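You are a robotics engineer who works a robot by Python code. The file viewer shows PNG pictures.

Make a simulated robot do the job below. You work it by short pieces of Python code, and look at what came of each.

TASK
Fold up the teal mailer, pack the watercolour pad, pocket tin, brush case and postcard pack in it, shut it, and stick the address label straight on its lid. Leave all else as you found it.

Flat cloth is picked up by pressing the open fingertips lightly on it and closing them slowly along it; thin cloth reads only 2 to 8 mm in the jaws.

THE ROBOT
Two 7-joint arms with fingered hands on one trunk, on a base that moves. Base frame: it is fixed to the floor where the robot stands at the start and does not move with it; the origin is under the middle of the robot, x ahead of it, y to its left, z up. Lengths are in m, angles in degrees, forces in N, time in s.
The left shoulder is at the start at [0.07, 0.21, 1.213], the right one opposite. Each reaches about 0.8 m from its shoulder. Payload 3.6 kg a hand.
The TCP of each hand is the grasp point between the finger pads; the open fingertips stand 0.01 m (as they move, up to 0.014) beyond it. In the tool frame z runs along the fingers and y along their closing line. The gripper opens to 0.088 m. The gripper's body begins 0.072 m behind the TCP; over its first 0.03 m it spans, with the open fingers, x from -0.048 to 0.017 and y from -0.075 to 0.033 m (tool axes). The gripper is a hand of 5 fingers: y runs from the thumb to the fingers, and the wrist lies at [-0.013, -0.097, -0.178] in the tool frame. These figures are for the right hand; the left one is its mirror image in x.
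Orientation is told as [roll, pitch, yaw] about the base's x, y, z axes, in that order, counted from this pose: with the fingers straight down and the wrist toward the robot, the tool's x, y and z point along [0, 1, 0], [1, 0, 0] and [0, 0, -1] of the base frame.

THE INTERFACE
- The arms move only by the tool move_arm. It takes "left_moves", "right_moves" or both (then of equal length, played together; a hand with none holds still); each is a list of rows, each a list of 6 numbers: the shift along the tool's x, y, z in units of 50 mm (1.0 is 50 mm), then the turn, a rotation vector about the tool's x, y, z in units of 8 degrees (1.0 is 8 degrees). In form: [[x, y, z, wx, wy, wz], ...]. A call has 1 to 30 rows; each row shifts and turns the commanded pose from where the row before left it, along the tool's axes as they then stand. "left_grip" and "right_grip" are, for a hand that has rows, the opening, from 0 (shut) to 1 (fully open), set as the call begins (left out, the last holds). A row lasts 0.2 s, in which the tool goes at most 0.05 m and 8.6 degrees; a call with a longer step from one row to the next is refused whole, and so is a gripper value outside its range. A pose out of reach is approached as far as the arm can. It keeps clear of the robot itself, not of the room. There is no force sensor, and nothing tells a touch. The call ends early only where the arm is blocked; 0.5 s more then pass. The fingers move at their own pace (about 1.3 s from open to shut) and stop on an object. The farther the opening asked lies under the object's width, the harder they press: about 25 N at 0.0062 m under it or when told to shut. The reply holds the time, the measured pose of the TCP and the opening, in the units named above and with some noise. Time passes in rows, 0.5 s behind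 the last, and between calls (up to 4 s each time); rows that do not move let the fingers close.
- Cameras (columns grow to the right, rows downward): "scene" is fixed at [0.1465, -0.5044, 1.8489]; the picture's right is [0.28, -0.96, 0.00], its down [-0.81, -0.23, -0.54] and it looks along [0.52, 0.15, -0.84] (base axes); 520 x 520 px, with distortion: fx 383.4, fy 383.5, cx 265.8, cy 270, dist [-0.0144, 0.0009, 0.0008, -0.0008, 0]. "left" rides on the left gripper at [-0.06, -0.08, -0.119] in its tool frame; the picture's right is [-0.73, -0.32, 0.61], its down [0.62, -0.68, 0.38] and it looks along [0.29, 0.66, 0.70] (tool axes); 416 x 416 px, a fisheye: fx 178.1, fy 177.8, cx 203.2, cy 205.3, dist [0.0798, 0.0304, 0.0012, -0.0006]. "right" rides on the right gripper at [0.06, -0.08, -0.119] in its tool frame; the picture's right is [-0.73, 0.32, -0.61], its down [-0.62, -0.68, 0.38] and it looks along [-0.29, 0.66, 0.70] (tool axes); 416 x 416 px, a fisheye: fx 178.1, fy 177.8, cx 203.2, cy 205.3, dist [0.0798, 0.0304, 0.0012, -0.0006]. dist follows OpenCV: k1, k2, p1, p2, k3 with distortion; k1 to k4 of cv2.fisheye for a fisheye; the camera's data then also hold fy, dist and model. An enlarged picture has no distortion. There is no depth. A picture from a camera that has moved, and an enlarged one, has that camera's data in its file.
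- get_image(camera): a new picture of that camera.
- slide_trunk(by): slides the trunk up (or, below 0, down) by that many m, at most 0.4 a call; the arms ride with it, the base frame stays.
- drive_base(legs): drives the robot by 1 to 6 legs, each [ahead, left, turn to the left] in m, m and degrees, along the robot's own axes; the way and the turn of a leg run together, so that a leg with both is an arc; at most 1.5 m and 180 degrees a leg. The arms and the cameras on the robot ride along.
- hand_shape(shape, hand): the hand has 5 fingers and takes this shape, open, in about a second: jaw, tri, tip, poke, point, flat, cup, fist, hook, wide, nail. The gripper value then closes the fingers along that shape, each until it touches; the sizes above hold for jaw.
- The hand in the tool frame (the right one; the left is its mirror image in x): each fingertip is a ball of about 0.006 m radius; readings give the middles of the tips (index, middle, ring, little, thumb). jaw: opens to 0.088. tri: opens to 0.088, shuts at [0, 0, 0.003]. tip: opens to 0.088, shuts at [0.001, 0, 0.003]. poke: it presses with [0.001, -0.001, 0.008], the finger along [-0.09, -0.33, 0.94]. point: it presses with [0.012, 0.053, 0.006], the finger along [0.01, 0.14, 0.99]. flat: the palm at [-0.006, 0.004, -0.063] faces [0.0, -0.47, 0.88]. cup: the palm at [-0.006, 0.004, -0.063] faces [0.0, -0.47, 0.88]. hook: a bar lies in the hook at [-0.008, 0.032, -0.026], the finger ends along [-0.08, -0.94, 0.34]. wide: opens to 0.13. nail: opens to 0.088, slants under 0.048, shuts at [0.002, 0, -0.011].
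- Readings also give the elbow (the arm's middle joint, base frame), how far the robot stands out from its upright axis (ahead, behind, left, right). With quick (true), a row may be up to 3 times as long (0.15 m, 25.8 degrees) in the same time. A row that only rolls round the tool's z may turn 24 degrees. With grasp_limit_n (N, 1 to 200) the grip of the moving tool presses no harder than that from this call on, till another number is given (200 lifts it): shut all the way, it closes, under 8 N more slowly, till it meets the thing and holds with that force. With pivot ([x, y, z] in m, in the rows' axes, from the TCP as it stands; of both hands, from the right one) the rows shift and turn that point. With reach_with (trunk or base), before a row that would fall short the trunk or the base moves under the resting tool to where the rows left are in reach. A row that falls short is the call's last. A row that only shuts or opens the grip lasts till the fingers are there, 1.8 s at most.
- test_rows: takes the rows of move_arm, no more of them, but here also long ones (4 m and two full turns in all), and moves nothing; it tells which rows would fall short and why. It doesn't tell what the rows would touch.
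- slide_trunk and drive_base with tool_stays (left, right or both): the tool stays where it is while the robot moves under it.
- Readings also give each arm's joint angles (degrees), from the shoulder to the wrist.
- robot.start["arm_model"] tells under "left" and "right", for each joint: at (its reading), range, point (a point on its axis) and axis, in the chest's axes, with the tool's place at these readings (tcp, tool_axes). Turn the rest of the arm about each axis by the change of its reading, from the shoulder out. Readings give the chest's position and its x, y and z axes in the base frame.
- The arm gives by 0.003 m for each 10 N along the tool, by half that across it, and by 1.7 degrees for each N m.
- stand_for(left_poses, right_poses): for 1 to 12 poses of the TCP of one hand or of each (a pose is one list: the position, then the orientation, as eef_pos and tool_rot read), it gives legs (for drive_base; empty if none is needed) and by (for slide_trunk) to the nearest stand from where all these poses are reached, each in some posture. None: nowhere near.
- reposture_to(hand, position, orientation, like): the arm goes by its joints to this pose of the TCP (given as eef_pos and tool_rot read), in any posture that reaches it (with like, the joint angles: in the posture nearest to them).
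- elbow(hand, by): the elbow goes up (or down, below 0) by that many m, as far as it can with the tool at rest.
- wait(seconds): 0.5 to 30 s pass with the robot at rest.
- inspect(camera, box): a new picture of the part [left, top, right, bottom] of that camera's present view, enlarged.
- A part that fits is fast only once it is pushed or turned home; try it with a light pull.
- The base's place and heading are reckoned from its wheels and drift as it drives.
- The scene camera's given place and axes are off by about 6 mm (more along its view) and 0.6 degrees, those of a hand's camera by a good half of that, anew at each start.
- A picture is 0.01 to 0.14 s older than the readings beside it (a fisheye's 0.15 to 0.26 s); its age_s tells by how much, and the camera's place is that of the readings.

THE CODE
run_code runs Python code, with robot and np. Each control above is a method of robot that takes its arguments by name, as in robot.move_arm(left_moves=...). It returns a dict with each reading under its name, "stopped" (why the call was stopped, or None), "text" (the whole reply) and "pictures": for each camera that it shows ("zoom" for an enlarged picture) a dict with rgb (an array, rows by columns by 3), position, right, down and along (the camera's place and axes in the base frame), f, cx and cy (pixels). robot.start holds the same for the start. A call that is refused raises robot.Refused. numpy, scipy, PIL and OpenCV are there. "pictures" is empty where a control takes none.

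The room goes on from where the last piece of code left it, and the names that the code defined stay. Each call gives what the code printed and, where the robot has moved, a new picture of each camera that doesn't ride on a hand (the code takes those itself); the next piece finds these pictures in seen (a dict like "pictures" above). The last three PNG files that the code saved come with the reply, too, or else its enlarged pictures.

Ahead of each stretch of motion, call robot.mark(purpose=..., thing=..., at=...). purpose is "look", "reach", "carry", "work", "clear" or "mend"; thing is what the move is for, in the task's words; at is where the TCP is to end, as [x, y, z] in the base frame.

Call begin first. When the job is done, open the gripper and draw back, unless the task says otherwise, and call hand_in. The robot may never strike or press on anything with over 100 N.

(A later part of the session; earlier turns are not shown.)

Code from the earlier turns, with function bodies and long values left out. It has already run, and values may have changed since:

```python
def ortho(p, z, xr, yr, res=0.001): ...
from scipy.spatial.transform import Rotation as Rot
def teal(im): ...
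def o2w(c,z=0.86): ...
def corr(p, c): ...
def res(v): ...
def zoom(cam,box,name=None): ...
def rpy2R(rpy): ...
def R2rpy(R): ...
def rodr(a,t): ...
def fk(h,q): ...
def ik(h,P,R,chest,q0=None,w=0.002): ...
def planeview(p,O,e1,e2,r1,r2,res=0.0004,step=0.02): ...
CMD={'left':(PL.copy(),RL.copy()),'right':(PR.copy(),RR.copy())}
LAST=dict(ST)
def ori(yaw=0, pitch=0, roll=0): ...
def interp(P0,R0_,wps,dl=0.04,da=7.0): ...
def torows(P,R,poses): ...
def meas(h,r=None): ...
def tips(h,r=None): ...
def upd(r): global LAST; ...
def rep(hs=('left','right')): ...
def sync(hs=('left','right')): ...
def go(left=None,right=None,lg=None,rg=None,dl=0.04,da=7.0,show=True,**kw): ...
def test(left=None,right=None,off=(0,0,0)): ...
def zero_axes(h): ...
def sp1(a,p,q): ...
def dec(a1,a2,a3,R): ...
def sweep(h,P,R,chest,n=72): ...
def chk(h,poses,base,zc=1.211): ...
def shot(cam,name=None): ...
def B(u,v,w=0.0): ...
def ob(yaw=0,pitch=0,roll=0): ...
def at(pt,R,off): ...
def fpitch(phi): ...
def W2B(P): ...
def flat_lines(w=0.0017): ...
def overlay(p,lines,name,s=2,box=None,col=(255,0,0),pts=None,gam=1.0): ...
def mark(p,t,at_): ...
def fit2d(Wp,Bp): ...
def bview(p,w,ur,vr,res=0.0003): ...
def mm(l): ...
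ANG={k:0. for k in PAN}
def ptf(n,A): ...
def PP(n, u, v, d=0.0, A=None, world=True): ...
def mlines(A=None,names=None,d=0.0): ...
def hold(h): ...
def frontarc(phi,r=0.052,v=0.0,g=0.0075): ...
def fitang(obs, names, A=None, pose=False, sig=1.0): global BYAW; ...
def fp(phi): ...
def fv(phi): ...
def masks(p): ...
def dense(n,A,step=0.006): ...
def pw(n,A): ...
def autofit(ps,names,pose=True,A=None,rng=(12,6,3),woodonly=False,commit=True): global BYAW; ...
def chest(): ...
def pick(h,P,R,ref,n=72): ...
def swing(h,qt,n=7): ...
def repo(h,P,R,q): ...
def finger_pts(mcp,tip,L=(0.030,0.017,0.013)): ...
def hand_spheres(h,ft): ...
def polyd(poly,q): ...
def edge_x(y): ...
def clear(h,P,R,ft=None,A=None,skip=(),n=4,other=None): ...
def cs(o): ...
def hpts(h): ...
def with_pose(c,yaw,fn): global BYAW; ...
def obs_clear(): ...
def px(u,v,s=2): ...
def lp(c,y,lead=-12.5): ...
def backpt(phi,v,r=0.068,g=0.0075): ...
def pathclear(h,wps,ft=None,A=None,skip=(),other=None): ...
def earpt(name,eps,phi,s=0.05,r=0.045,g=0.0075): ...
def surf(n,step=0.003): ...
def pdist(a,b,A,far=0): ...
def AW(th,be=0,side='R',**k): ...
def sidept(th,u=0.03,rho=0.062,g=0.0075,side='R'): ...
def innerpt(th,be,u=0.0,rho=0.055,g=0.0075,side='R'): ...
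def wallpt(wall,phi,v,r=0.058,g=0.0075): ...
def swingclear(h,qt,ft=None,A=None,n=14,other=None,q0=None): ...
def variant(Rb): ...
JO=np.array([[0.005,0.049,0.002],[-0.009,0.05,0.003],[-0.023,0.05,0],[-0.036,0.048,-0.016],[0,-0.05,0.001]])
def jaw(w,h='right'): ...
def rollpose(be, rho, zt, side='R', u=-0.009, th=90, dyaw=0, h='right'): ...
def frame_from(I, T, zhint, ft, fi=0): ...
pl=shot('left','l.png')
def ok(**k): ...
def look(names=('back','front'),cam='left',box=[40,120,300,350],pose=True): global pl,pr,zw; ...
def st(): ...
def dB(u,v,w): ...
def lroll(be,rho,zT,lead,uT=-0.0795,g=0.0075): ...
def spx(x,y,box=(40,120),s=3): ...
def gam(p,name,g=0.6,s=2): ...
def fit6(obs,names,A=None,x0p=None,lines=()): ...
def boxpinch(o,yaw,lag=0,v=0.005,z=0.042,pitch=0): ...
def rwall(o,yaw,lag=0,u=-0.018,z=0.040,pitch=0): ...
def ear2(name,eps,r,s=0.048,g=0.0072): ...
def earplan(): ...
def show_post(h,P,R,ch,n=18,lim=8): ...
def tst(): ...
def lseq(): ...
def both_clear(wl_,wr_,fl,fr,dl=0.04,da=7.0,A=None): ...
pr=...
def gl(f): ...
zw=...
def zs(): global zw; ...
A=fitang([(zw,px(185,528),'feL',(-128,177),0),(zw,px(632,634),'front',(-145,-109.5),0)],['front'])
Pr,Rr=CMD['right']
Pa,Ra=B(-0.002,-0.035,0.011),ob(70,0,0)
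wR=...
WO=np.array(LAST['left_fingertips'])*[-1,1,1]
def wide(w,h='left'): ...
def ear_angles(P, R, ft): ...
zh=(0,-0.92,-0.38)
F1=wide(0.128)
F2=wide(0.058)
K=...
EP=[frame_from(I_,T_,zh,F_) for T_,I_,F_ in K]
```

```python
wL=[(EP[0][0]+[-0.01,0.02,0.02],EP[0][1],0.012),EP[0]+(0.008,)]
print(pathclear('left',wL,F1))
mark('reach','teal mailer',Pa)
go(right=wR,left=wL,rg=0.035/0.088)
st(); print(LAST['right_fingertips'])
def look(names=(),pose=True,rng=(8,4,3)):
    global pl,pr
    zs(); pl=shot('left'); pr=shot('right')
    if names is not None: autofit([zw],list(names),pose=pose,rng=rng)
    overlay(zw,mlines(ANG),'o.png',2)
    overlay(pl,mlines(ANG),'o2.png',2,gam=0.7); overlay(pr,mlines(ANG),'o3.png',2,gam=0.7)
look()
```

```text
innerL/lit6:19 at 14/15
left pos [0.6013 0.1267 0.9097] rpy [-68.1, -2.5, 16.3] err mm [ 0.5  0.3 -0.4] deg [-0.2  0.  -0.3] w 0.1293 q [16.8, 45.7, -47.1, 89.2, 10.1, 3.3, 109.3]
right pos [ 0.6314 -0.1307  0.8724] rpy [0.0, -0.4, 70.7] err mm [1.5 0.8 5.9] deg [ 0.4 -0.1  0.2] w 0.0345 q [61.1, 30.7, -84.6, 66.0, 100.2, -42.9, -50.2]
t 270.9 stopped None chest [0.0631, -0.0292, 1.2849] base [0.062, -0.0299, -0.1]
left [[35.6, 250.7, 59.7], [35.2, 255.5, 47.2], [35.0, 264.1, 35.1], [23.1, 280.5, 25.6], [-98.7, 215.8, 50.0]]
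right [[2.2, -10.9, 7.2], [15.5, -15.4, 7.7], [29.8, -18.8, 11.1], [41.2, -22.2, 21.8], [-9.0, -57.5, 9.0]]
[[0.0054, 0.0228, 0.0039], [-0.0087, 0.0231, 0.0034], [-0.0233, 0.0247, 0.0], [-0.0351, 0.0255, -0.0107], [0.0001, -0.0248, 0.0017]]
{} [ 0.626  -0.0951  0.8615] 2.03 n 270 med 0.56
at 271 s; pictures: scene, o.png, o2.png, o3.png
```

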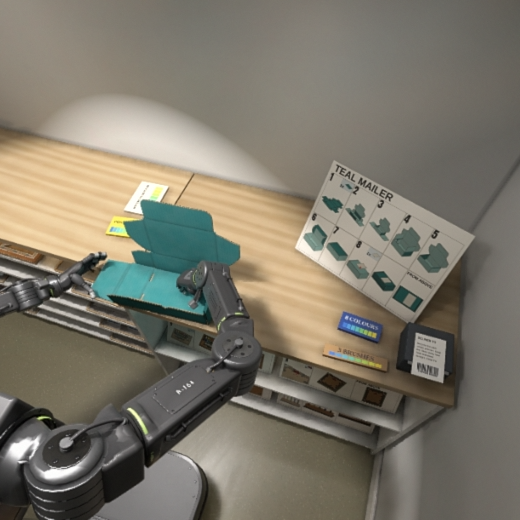

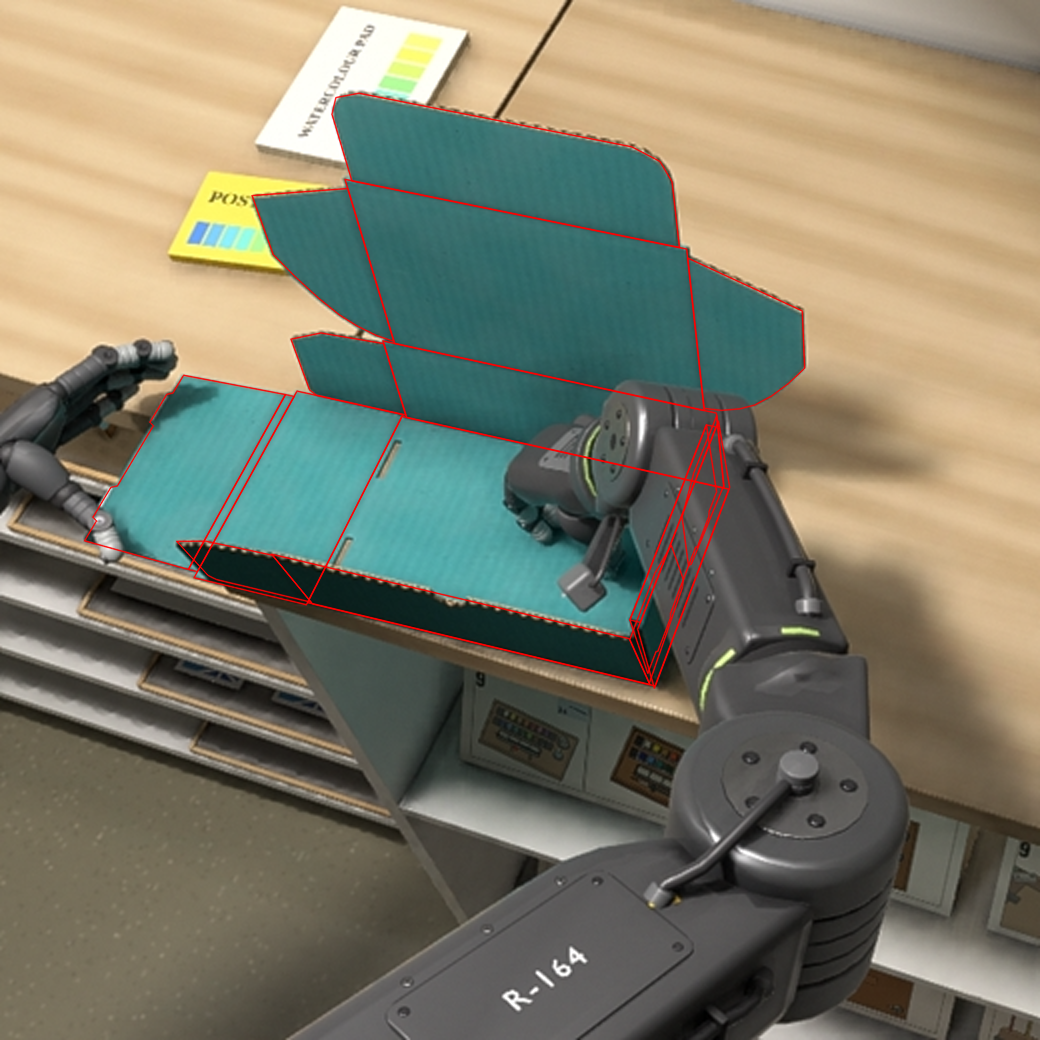

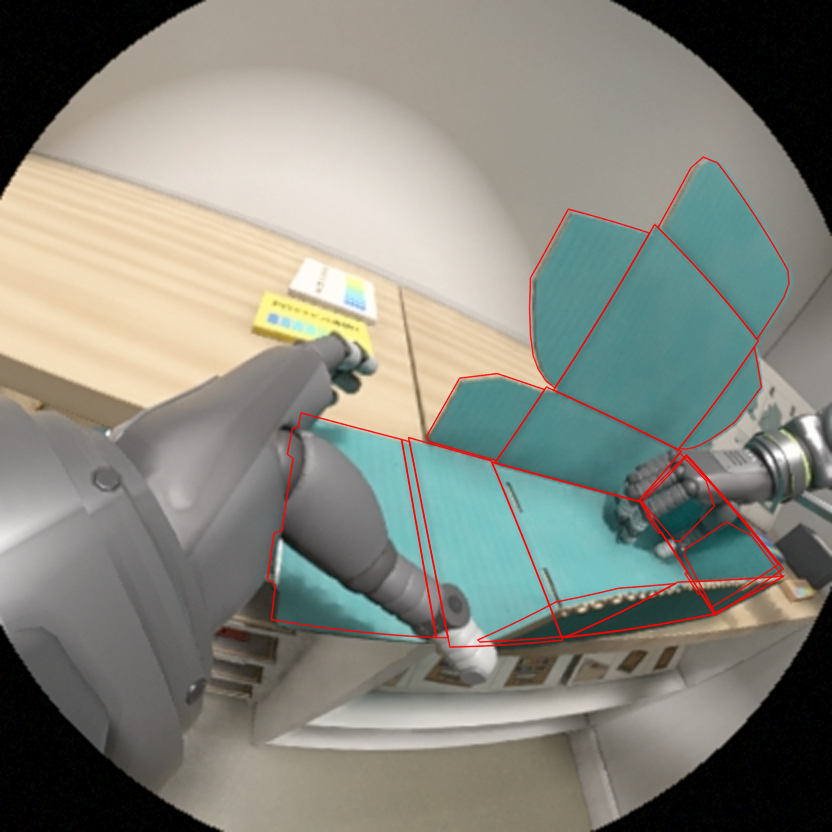

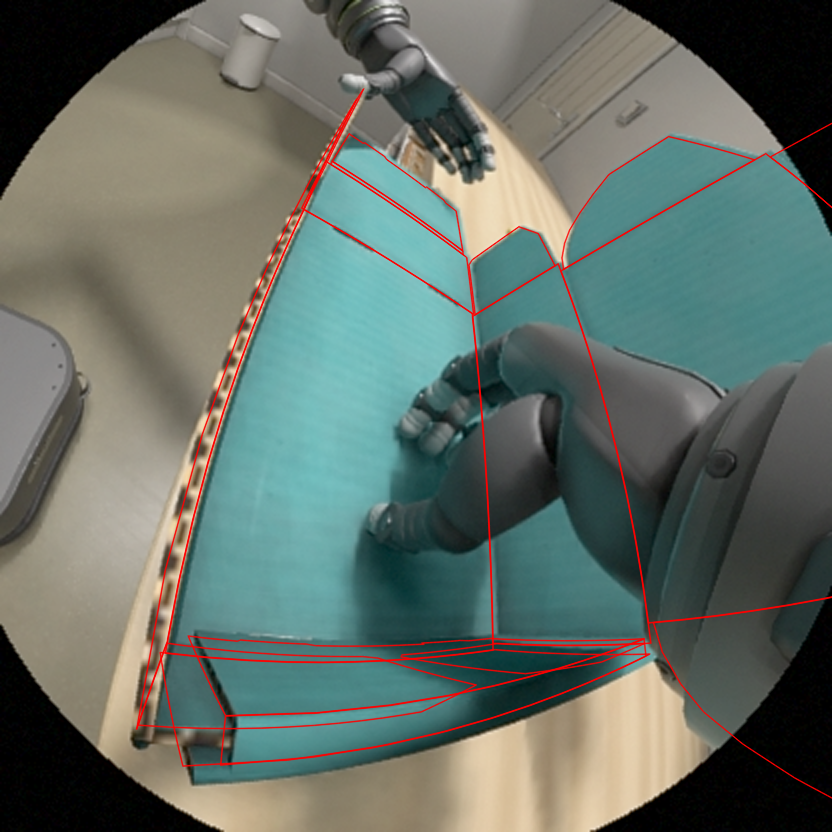

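```python
EP=[frame_from(I_,T_,zh,F_) for T_,I_,F_ in K]
w=[EP[1]+(0.025,),EP[2]+(0.015,),EP[3]+(0.012,)]
if ok(left=w+EP[4:]):
    mark('work','teal mailer',EP[-1][0])
    go(left=w,right=hold('right'),da=5); st()
    pr=shot('right','r0.png')
    go(left=[EP[4]+(0.008,)],right=hold('right'),lg=0.058/0.13); st(); print(LAST['left_fingertips'])
    ANG['feL']=60; ANG['beL']=60
    look()
```

```text
left pos [0.6406 0.0523 0.904 ] rpy [-67.9, -2.3, 4.6] err mm [-0.7 -2.1  0.4] deg [-0.1 -0.1  0. ] w 0.1297 q [39.7, 37.8, -71.6, 72.7, 7.5, 12.6, 119.4]
right pos [ 0.6312 -0.1319  0.873 ] rpy [0.0, -0.3, 70.7] err mm [ 1.3 -0.4  6.5] deg [ 0.3 -0.1  0.2] w 0.0358 q [61.2, 30.8, -84.7, 66.3, 100.1, -43.0, -50.0]
t 273.6 stopped None chest [0.0628, -0.0296, 1.2834] base [0.062, -0.0299, -0.1]
left [[90.1, 159.9, 54.4], [90.2, 163.5, 42.0], [90.7, 171.9, 29.2], [84.0, 193.3, 21.5], [-51.3, 156.8, 43.5]]
right [[7.2, -13.2, 9.1], [21.4, -19.5, 8.4], [34.6, -22.4, 11.6], [45.9, -26.0, 22.3], [-5.1, -59.4, 8.8]]
left pos [0.622  0.0494 0.9085] rpy [-68.2, -3.0, 3.9] err mm [ 0.5 -2.2  0.5] deg [-0.3 -0.1 -0.2] w 0.1004 q [36.4, 39.9, -69.0, 78.7, 7.5, 10.3, 117.2]
right pos [ 0.6312 -0.1322  0.8733] rpy [0.2, 0.2, 70.7] err mm [ 1.3 -0.7  6.8] deg [-0.1  0.3  0.2] w 0.0345 q [61.4, 30.7, -84.9, 66.2, 99.8, -43.2, -49.6]
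t 274.8 stopped None chest [0.0626, -0.0293, 1.2835] base [0.062, -0.0299, -0.1]
left [[52.9, 146.6, 54.6], [48.6, 148.0, 40.7], [59.7, 159.5, 30.9], [56.0, 180.4, 24.4], [-42.9, 141.9, 43.8]]
right [[7.7, -13.4, 9.1], [21.3, -19.8, 8.5], [34.6, -22.7, 11.6], [45.9, -26.2, 22.3], [-4.8, -60.4, 8.6]]
[[-0.0044, 0.0521, -0.0021], [0.0088, 0.0471, 0.0015], [0.0226, 0.0581, -0.005], [0.0363, 0.0547, -0.0221], [0.0004, -0.0442, 0.0015]]
{} [ 0.626  -0.0945  0.8615] 1.95 n 246 med 0.47
at 275 s; pictures: scene, o.png, o2.png, o3.png
```

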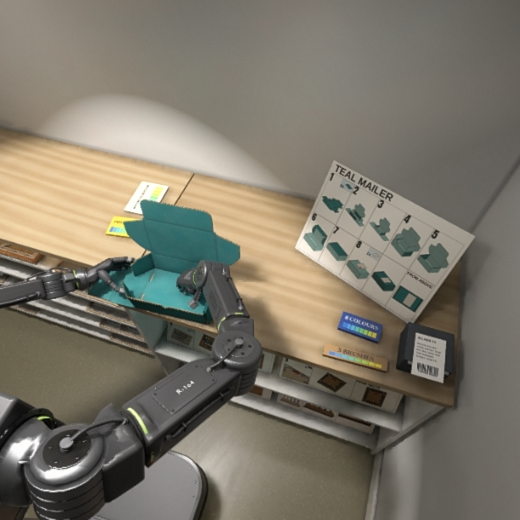

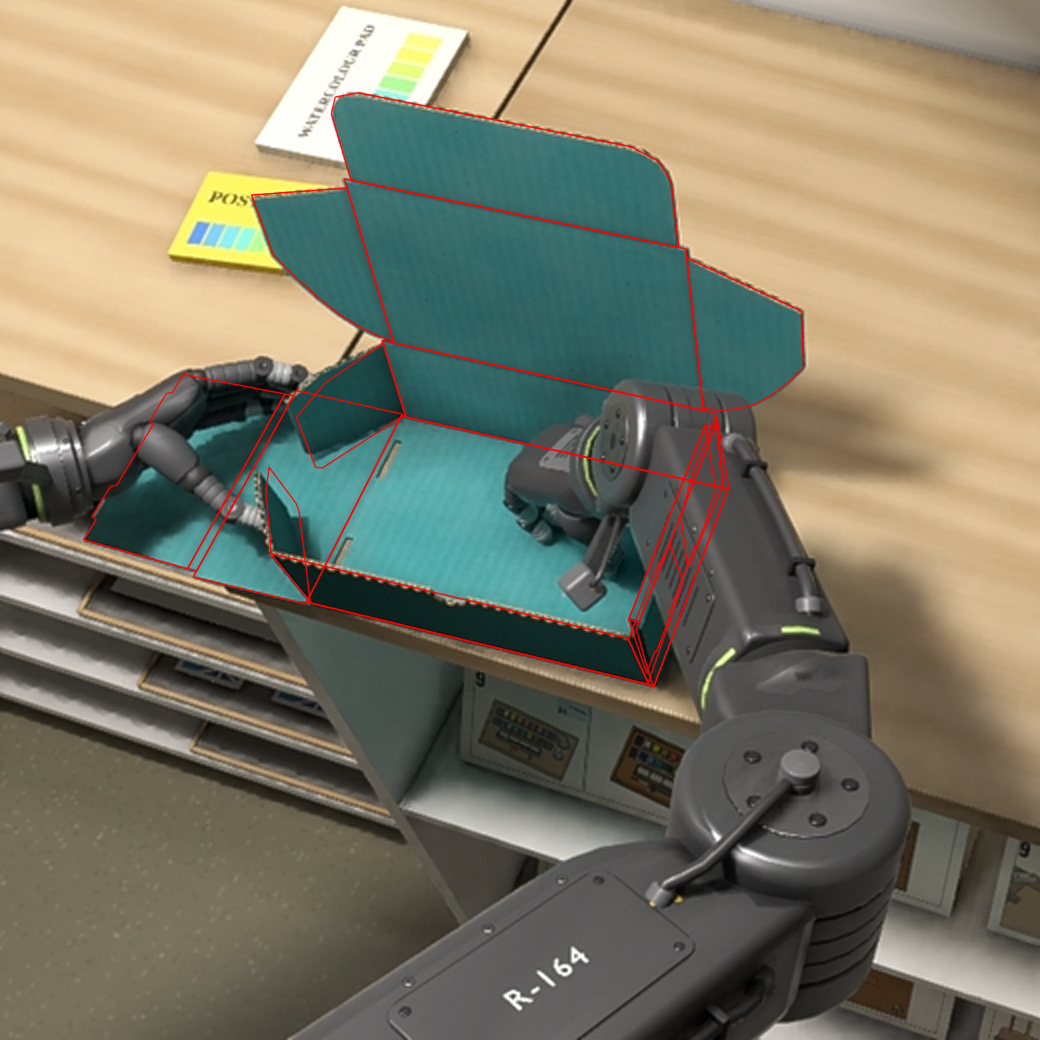

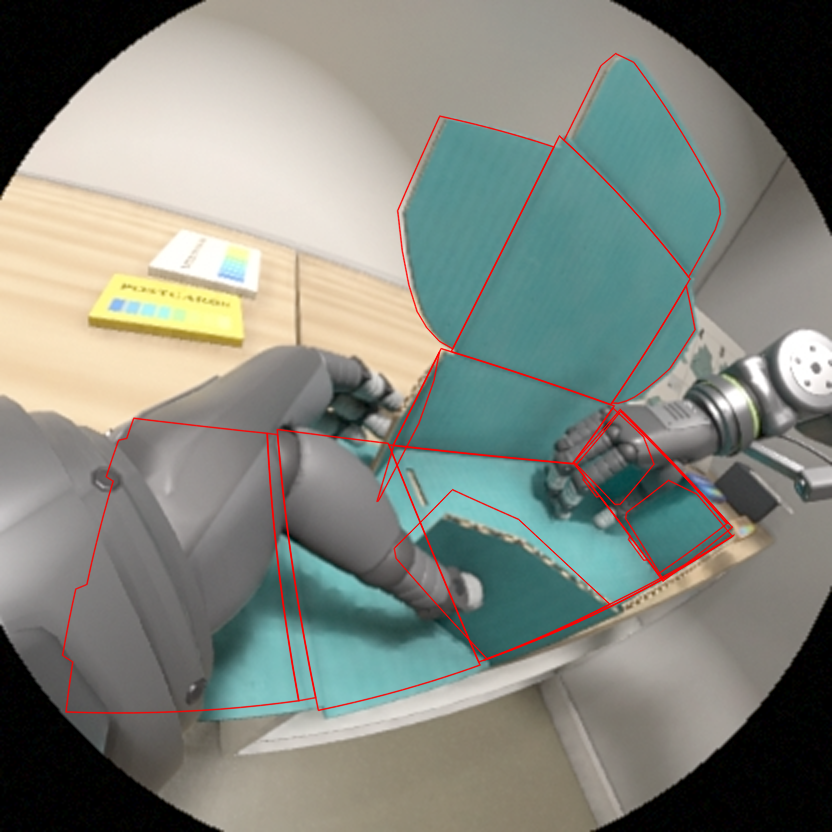

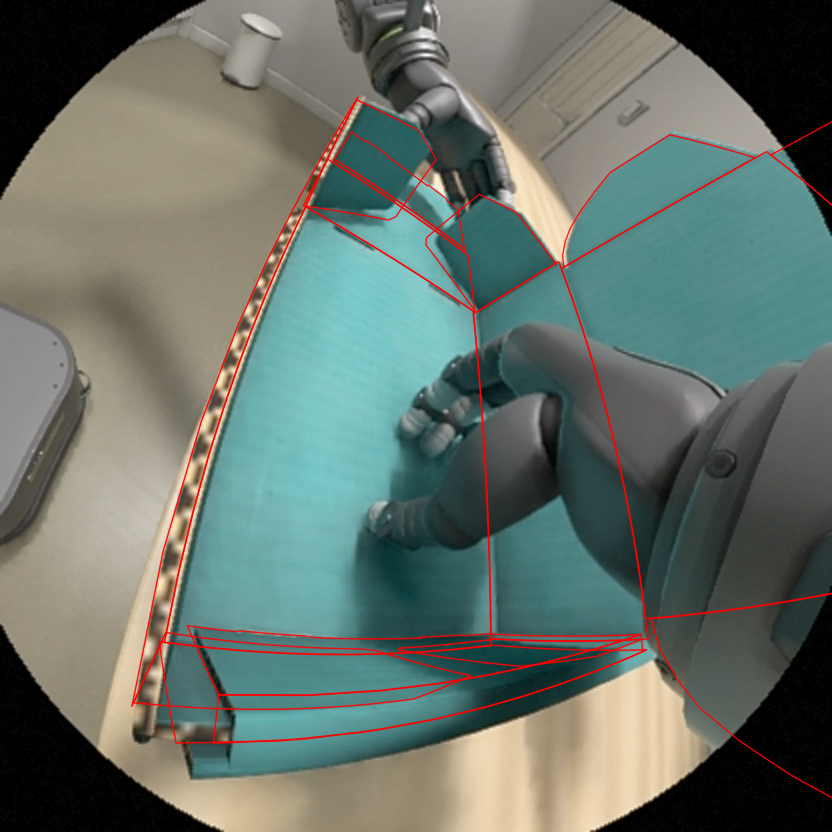

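```python
r=robot.get_image(camera='right'); print([k for k in r if 'finger' in k or 'width' in k or 'time' in k])
if 'left_fingertips' in r: upd(r)
print(LAST['left_fingertips'],LAST['left_width'],LAST['time_s']); st()
```

```text
[]
[[-0.0044, 0.0521, -0.0021], [0.0088, 0.0471, 0.0015], [0.0226, 0.0581, -0.005], [0.0363, 0.0547, -0.0221], [0.0004, -0.0442, 0.0015]] 0.1004 274.8
left [[52.6, 146.0, 54.6], [48.3, 147.4, 40.7], [59.4, 159.0, 30.9], [55.6, 179.8, 24.4], [-43.1, 141.2, 43.8]]
right [[7.7, -14.0, 9.1], [21.3, -20.4, 8.5], [34.5, -23.3, 11.6], [45.9, -26.8, 22.3], [-4.8, -61.1, 8.6]]
at 275 s; pictures: none, as the robot has not moved
```

```python
go(left=[(EP[4][0]+dB(0,-0.004,0),EP[4][1],0.002),EP[5]+(0.012,)],right=hold('right')); st(); print(LAST['left_fingertips'])
```

```text
left pos [0.6219 0.0151 0.9054] rpy [-68.1, -2.9, 4.0] err mm [-0.8 -2.5 -2.6] deg [-0.2  0.  -0.1] w 0.0654 q [35.8, 35.7, -68.1, 78.5, 7.3, 6.6, 115.4]
right pos [ 0.6314 -0.1321  0.8731] rpy [0.1, 0.1, 70.7] err mm [ 1.5 -0.6  6.6] deg [-0.1  0.1  0.2] w 0.0351 q [61.4, 30.7, -84.9, 66.3, 99.8, -43.1, -49.6]
t 277.0 stopped None chest [0.0628, -0.0292, 1.2834] base [0.062, -0.0299, -0.1]
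left [[36.2, 105.6, 48.4], [31.9, 111.5, 35.9], [36.3, 119.2, 23.7], [36.7, 135.2, 15.9], [-30.1, 105.0, 40.5]]
right [[7.9, -13.9, 9.0], [21.3, -18.1, 8.9], [34.8, -23.2, 11.5], [46.1, -26.7, 22.2], [-4.6, -61.0, 8.3]]
[[-0.0045, 0.0366, 0.004], [0.0092, 0.0319, 0.003], [0.0235, 0.0359, 0.0006], [0.0367, 0.0365, -0.0113], [0.0004, -0.03, 0.0041]]
at 277 s; pictures: scene
```

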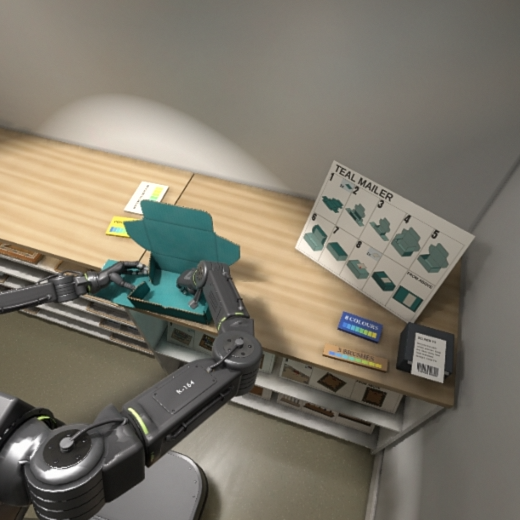

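```python
Pl,Rl=CMD['left']
go(left=[(Pl+dB(-0.0035,-0.018,0.003),Rl,0.009),(Pl+dB(-0.004,-0.034,0.004),Rl,0.006)],right=hold('right')); st()
ANG['feL']=140; ANG['beL']=140; look(names=None)
```

```text
left pos [ 0.6212 -0.0195  0.9109] rpy [-68.1, -2.9, 4.0] err mm [ 1.3 -3.  -1.1] deg [-0.2  0.  -0.1] w 0.0549 q [35.2, 32.0, -66.9, 79.5, 7.0, 2.3, 113.7]
right pos [ 0.6317 -0.1322  0.8734] rpy [-0.1, 0.1, 70.6] err mm [ 1.8 -0.7  6.9] deg [-0.1 -0.1  0.1] w 0.0335 q [61.5, 30.8, -85.0, 66.4, 99.6, -42.9, -49.3]
t 279.9 stopped None chest [0.0628, -0.0295, 1.2834] base [0.062, -0.0299, -0.1]
left [[31.5, 72.3, 54.7], [32.5, 76.1, 42.1], [34.4, 84.7, 29.2], [34.8, 100.6, 21.4], [-35.6, 72.6, 46.1]]
right [[8.2, -14.0, 9.2], [21.5, -19.9, 9.1], [35.1, -23.3, 11.9], [46.3, -26.9, 22.6], [-5.2, -59.4, 8.8]]
at 280 s; pictures: scene, o.png, o2.png, o3.png
```

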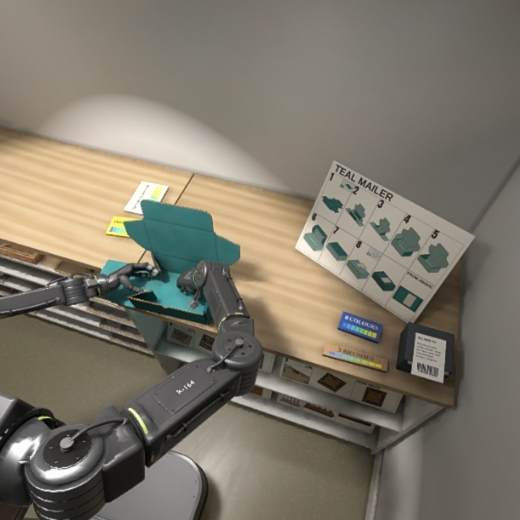

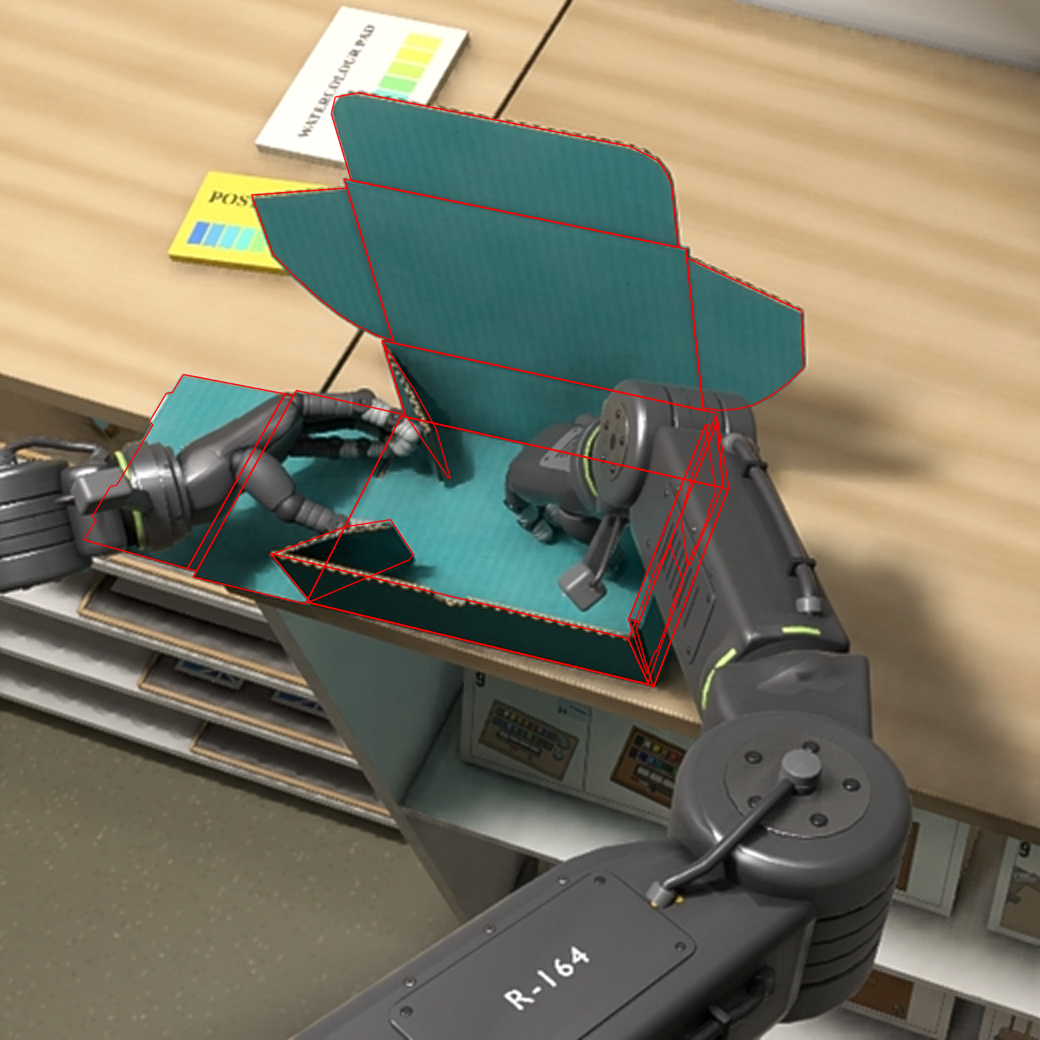

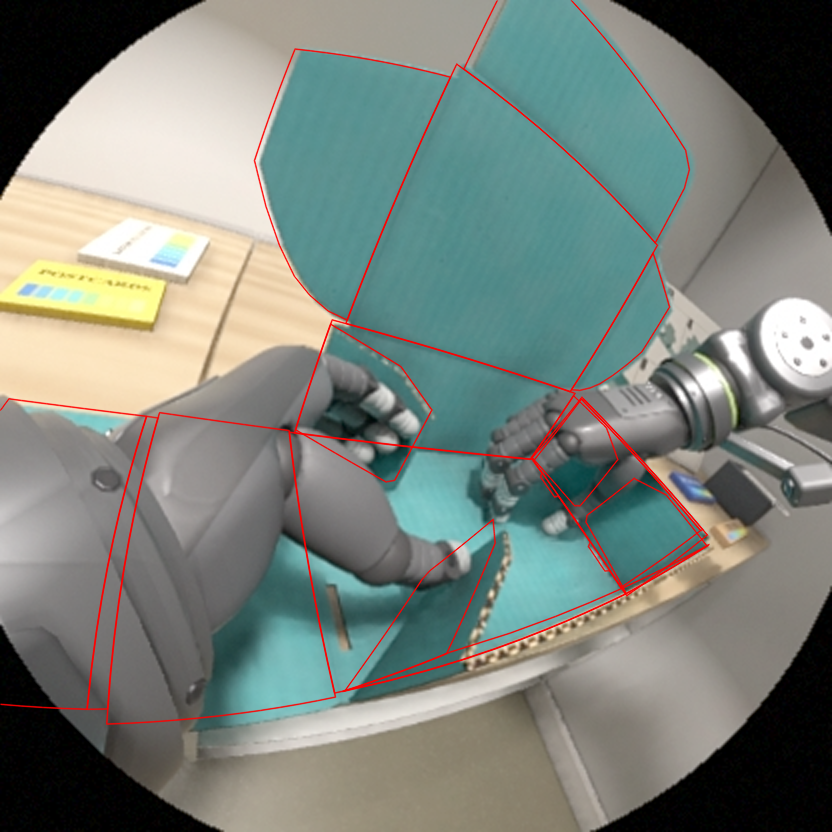

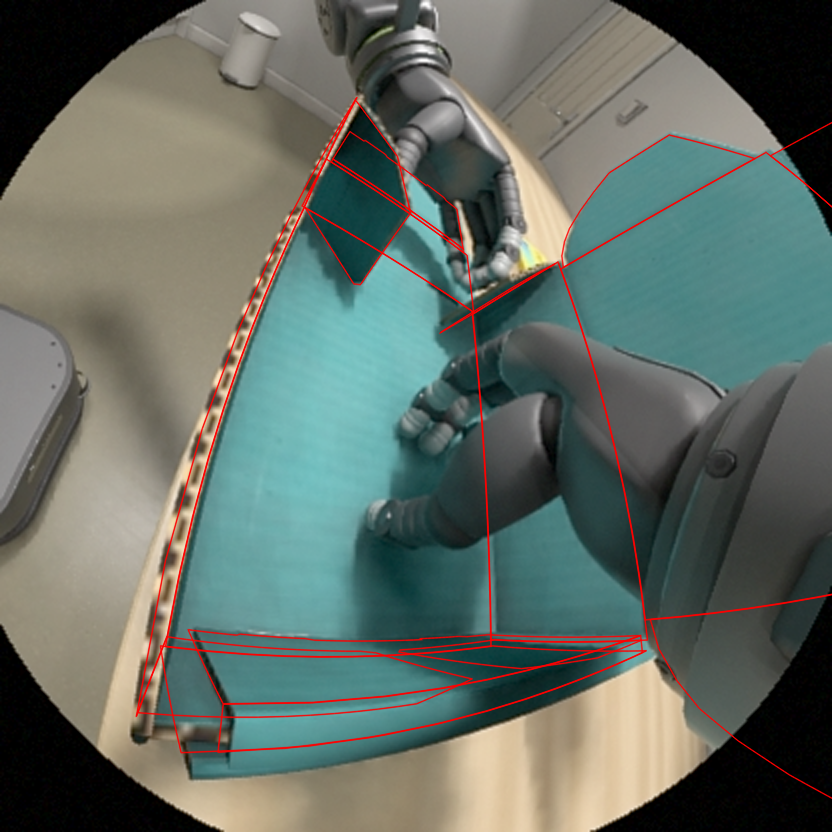

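```python
from scipy.spatial.transform import Slerp
def sl(Ra,Rb,t): return Slerp([0,1],Rot.from_matrix([Ra,Rb]))(t).as_matrix()
wq=0.070; Fq=wide(wq)
def wingposes():
    Ra=ob(0,0,-86); Rb=ob(-90,-44,0); out=[]
    for th,be,t,rho in ((0,0,0,0.058),(14,3,0.08,0.057),(29,10,0.25,0.056),(45,21,0.5,0.055),(60,34,0.75,0.055),(75,49,1,0.055),(88,64,1,0.054)):
        R=sl(Ra,Rb,t); out.append((at(innerpt(th,be,-0.014,rho,side='L'),R,Fq[0]),th,be))
    return out
ANG['feL']=84; ANG['beL']=84
WG=wingposes()
for (P,R),th,be in WG: print(th,be,np.round(R2rpy(R)),cs(clear('left',P,R,Fq,AW(th,be,'L'),n=5,other=meas('right'))))
P0_,R0_=WG[0][0]
Pl,Rl=CMD['left']
ret=[(Pl+dB(0,0.075,0),Rl,0.02),(P0_+dB(0,0.012,0.06),sl(Rl,R0_,0.4)),(P0_+dB(0,0.036,0.035),sl(Rl,R0_,0.8)),(P0_+dB(0,0.036,-0.008),R0_),(P0_+dB(0,0,-0.008),R0_,0.02)]
for P,R in interp(*ret[0][:2],ret[1:],0.02,5): print(cs(clear('left',P,R,Fq,n=2)),end=' | ')
RSL=[rollpose(b,r,z,side='L') for b,r,z in ((90,0.052,0.036),(112,0.051,0.036),(135,0.050,0.033),(158,0.049,0.030),(180,0.049,0.029))]
print()
for (P,R,w_,pi_),be in zip(RSL,(90,112,135,158,180)): print(be,round(pi_),round(w_,3),cs(clear('left',P,R,wide(w_),AW(90,be,'L'),n=6,other=meas('right'))))
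print(ok(left=ret+[g[0] for g in WG]+[r[:2] for r in RSL]))
```

```text
0 0 [-86.   0.   2.] innerL/idx4:-1 table/mid4:33 stripL/idx6:51 sideL/idx6:57 feL/idx6:130
14 3 [-83.  -7.  -1.] innerL/idx6:0 table/ring4:29 stripL/idx6:50 sideL/mid6:56 feL/idx6:125
29 10 [-76. -20. -10.] innerL/idx6:0 table/lit6:39 stripL/mid6:45 sideL/mid6:51 feL/idx6:109
45 21 [-59. -37. -28.] innerL/idx6:-0 stripL/ring6:39 sideL/ring6:45 table/lit6:80 feL/mid6:83
60 34 [-32. -46. -56.] innerL/idx6:-0 stripL/ring6:40 sideL/th4:46 dustL/lit4:51 beL/ring6:61
75 49 [  0. -44. -88.] innerL/mid6:-1 sideL/th4:26 stripL/th4:26 feL/th4:43 beL/th4:46
88 64 [  0. -44. -88.] innerL/mid6:-1 feL/th4:3 sideL/th4:5 beL/th4:14 stripL/th4:15
innerL/lit6:15 stripL/lit6:16 | innerL/lit6:15 table/lit6:17 | innerL/lit6:14 table/lit6:19 | innerL/lit6:13 table/lit6:24 | innerL/lit6:12 table/lit5:29 | innerL/lit6:13 table/lit4:35 | innerL/ring6:20 table/lit4:42 | innerL/ring6:14 table/lit4:38 | innerL/mid6:19 table/ring4:36 | innerL/mid6:15 table/mid4:35 | innerL/idx6:14 table/mid4:35 | innerL/idx6:19 table/mid4:35 | innerL/idx6:8 table/mid4:34 | innerL/idx4:7 table/mid4:33 | 
90 -39 0.07 feL/th4:-3 innerL/mid6:-1 sideL/th4:1 beL/th4:10 stripL/th1:16 base/th4:30
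112 -26 0.057 feL/th4:-3 innerL/idx6:-1 sideL/th4:0 beL/th4:10 stripL/th1:12 base/th4:30
135 -16 0.043 feL/th4:-3 innerL/idx6:-1 sideL/th4:0 stripL/th0:7 beL/th4:9 base/th4:27
158 -6 0.027 feL/th4:-3 innerL/idx6:-1 sideL/th4:0 stripL/th0:3 beL/th4:9 base/th4:24
180 6 0.009 feL/th4:-3 innerL/idx6:-0 stripL/th0:-0 sideL/th0:-0 beL/th4:9 base/mid6:19
True
at 280 s; pictures: scene
```

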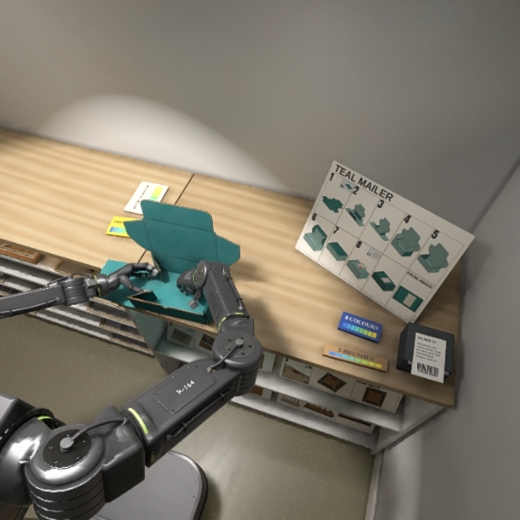

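```python
go(left=hold('left')*1+[(CMD['left'][0],CMD['left'][1])]*19,right=hold('right'),show=False)
mark('reach','teal mailer',ret[-1][0])
go(left=ret,right=hold('right'),lg=wq/0.13); st()
look(names=())
```

```text
left pos [0.5619 0.1555 0.8368] rpy [-86.2, -0.2, 1.7] err mm [-1.3 -3.2 -5.4] deg [-0.2 -0.2 -0.3] w 0.0697 q [28.0, 36.1, -68.7, 45.6, 13.3, 55.9, 120.6]
right pos [ 0.6302 -0.133   0.8712] rpy [0.1, 0.1, 70.8] err mm [ 0.3 -1.5  4.7] deg [-0.1  0.1  0.3] w 0.0333 q [61.3, 30.8, -84.9, 66.3, 99.8, -43.0, -49.6]
t 288.1 stopped None chest [0.0622, -0.029, 1.2839] base [0.062, -0.0299, -0.1]
left [[-15.6, 248.4, -19.6], [-14.6, 249.4, -33.3], [-14.3, 253.7, -48.3], [-13.2, 266.6, -59.7], [-97.9, 249.6, -25.3]]
right [[4.8, -19.6, 8.0], [18.5, -21.9, 5.9], [33.5, -24.0, 9.6], [44.8, -27.5, 20.3], [-4.8, -59.1, 7.7]]
{} [ 0.6259 -0.0948  0.8615] 2.04 n 268 med 0.52
at 288 s; pictures: scene, o.png, o2.png, o3.png
```

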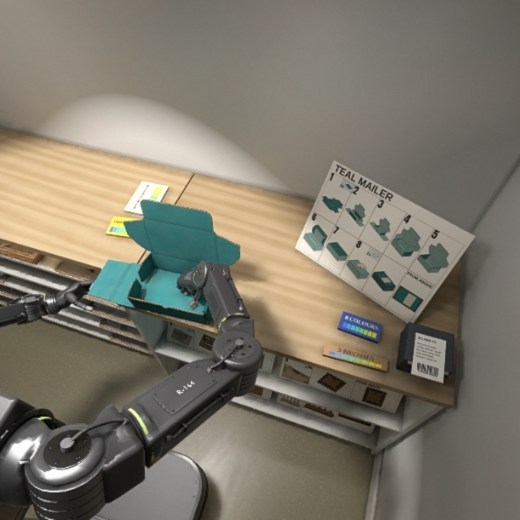

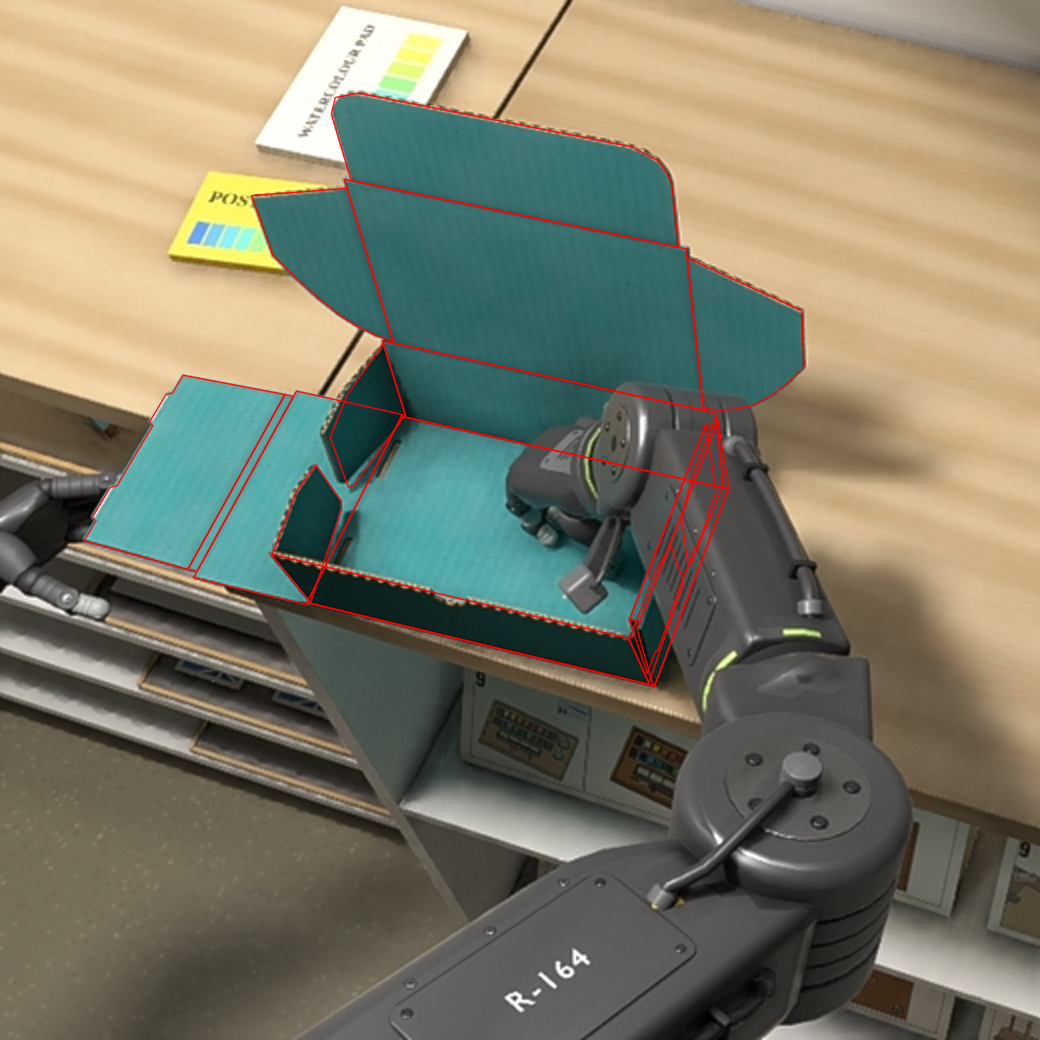

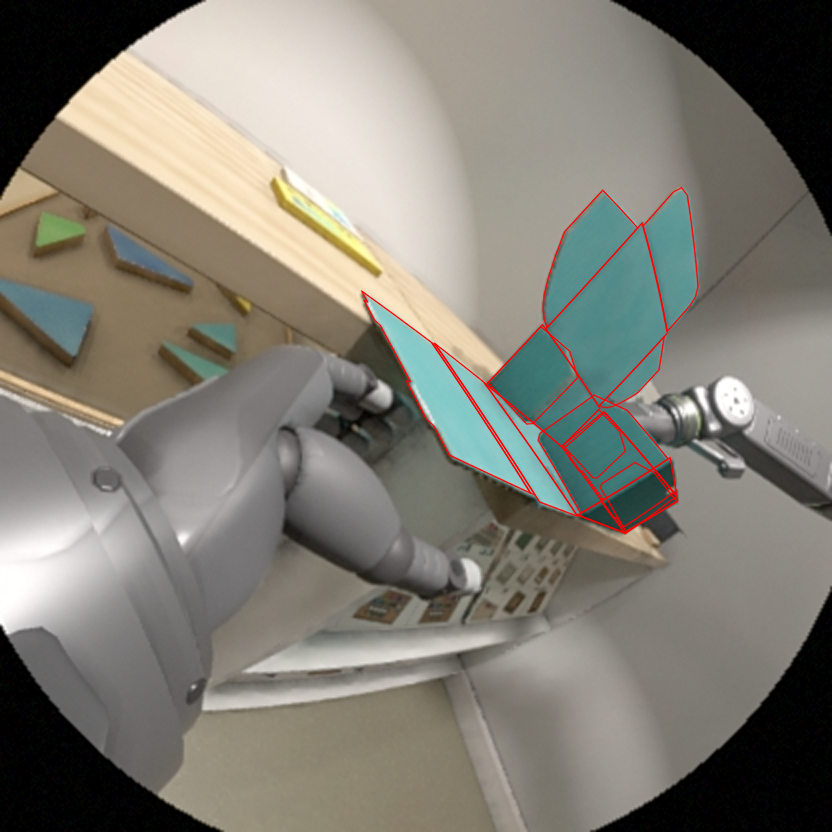

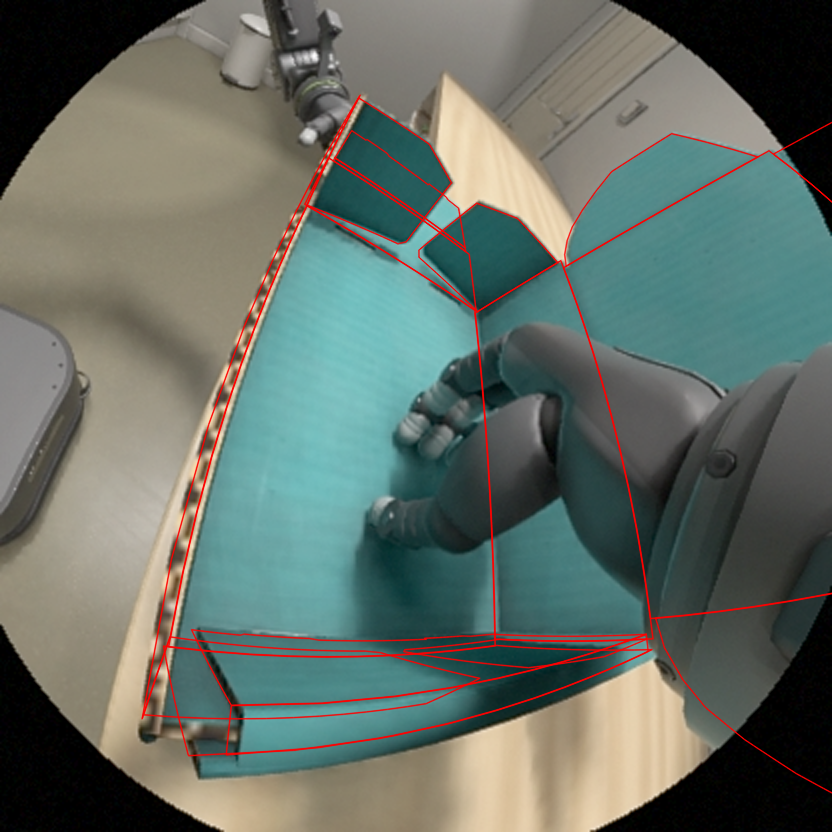

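```python
sync(('left',)); ANG['beL']=78
WG=wingposes()
w=[g[0]+(0.025,) for g in WG]
if ok(left=w):
    mark('work','teal mailer',RSL[-1][0])
    go(left=w,right=hold('right'),da=8); st()
    ANG.update(AW(88,64,'L')); ANG['feL']=90; ANG['beL']=90
    look(names=None)
```

```text
left pos [0.6147 0.0046 0.9513] rpy [-0.2, -44.1, -87.6] err mm [1.3 1.2 2.1] deg [-0.1  0.1  0.2] w 0.0711 q [52.8, 27.1, -71.6, 54.3, -26.7, 60.2, 73.5]
right pos [ 0.6302 -0.1329  0.8712] rpy [0.0, 0.1, 70.8] err mm [ 0.3 -1.4  4.7] deg [-0.1  0.   0.3] w 0.0333 q [61.3, 30.8, -85.0, 66.4, 99.8, -42.9, -49.5]
t 292.6 stopped None chest [0.0627, -0.0301, 1.2837] base [0.062, -0.0299, -0.1]
left [[-12.6, 67.6, 115.6], [1.1, 68.2, 116.2], [16.3, 70.5, 118.6], [28.5, 78.2, 128.0], [-7.6, 128.2, 58.4]]
right [[4.9, -19.3, 8.0], [18.6, -21.6, 6.0], [33.6, -23.6, 9.7], [44.9, -27.2, 20.4], [-4.7, -58.7, 7.7]]
at 293 s; pictures: scene, o.png, o2.png, o3.png
```

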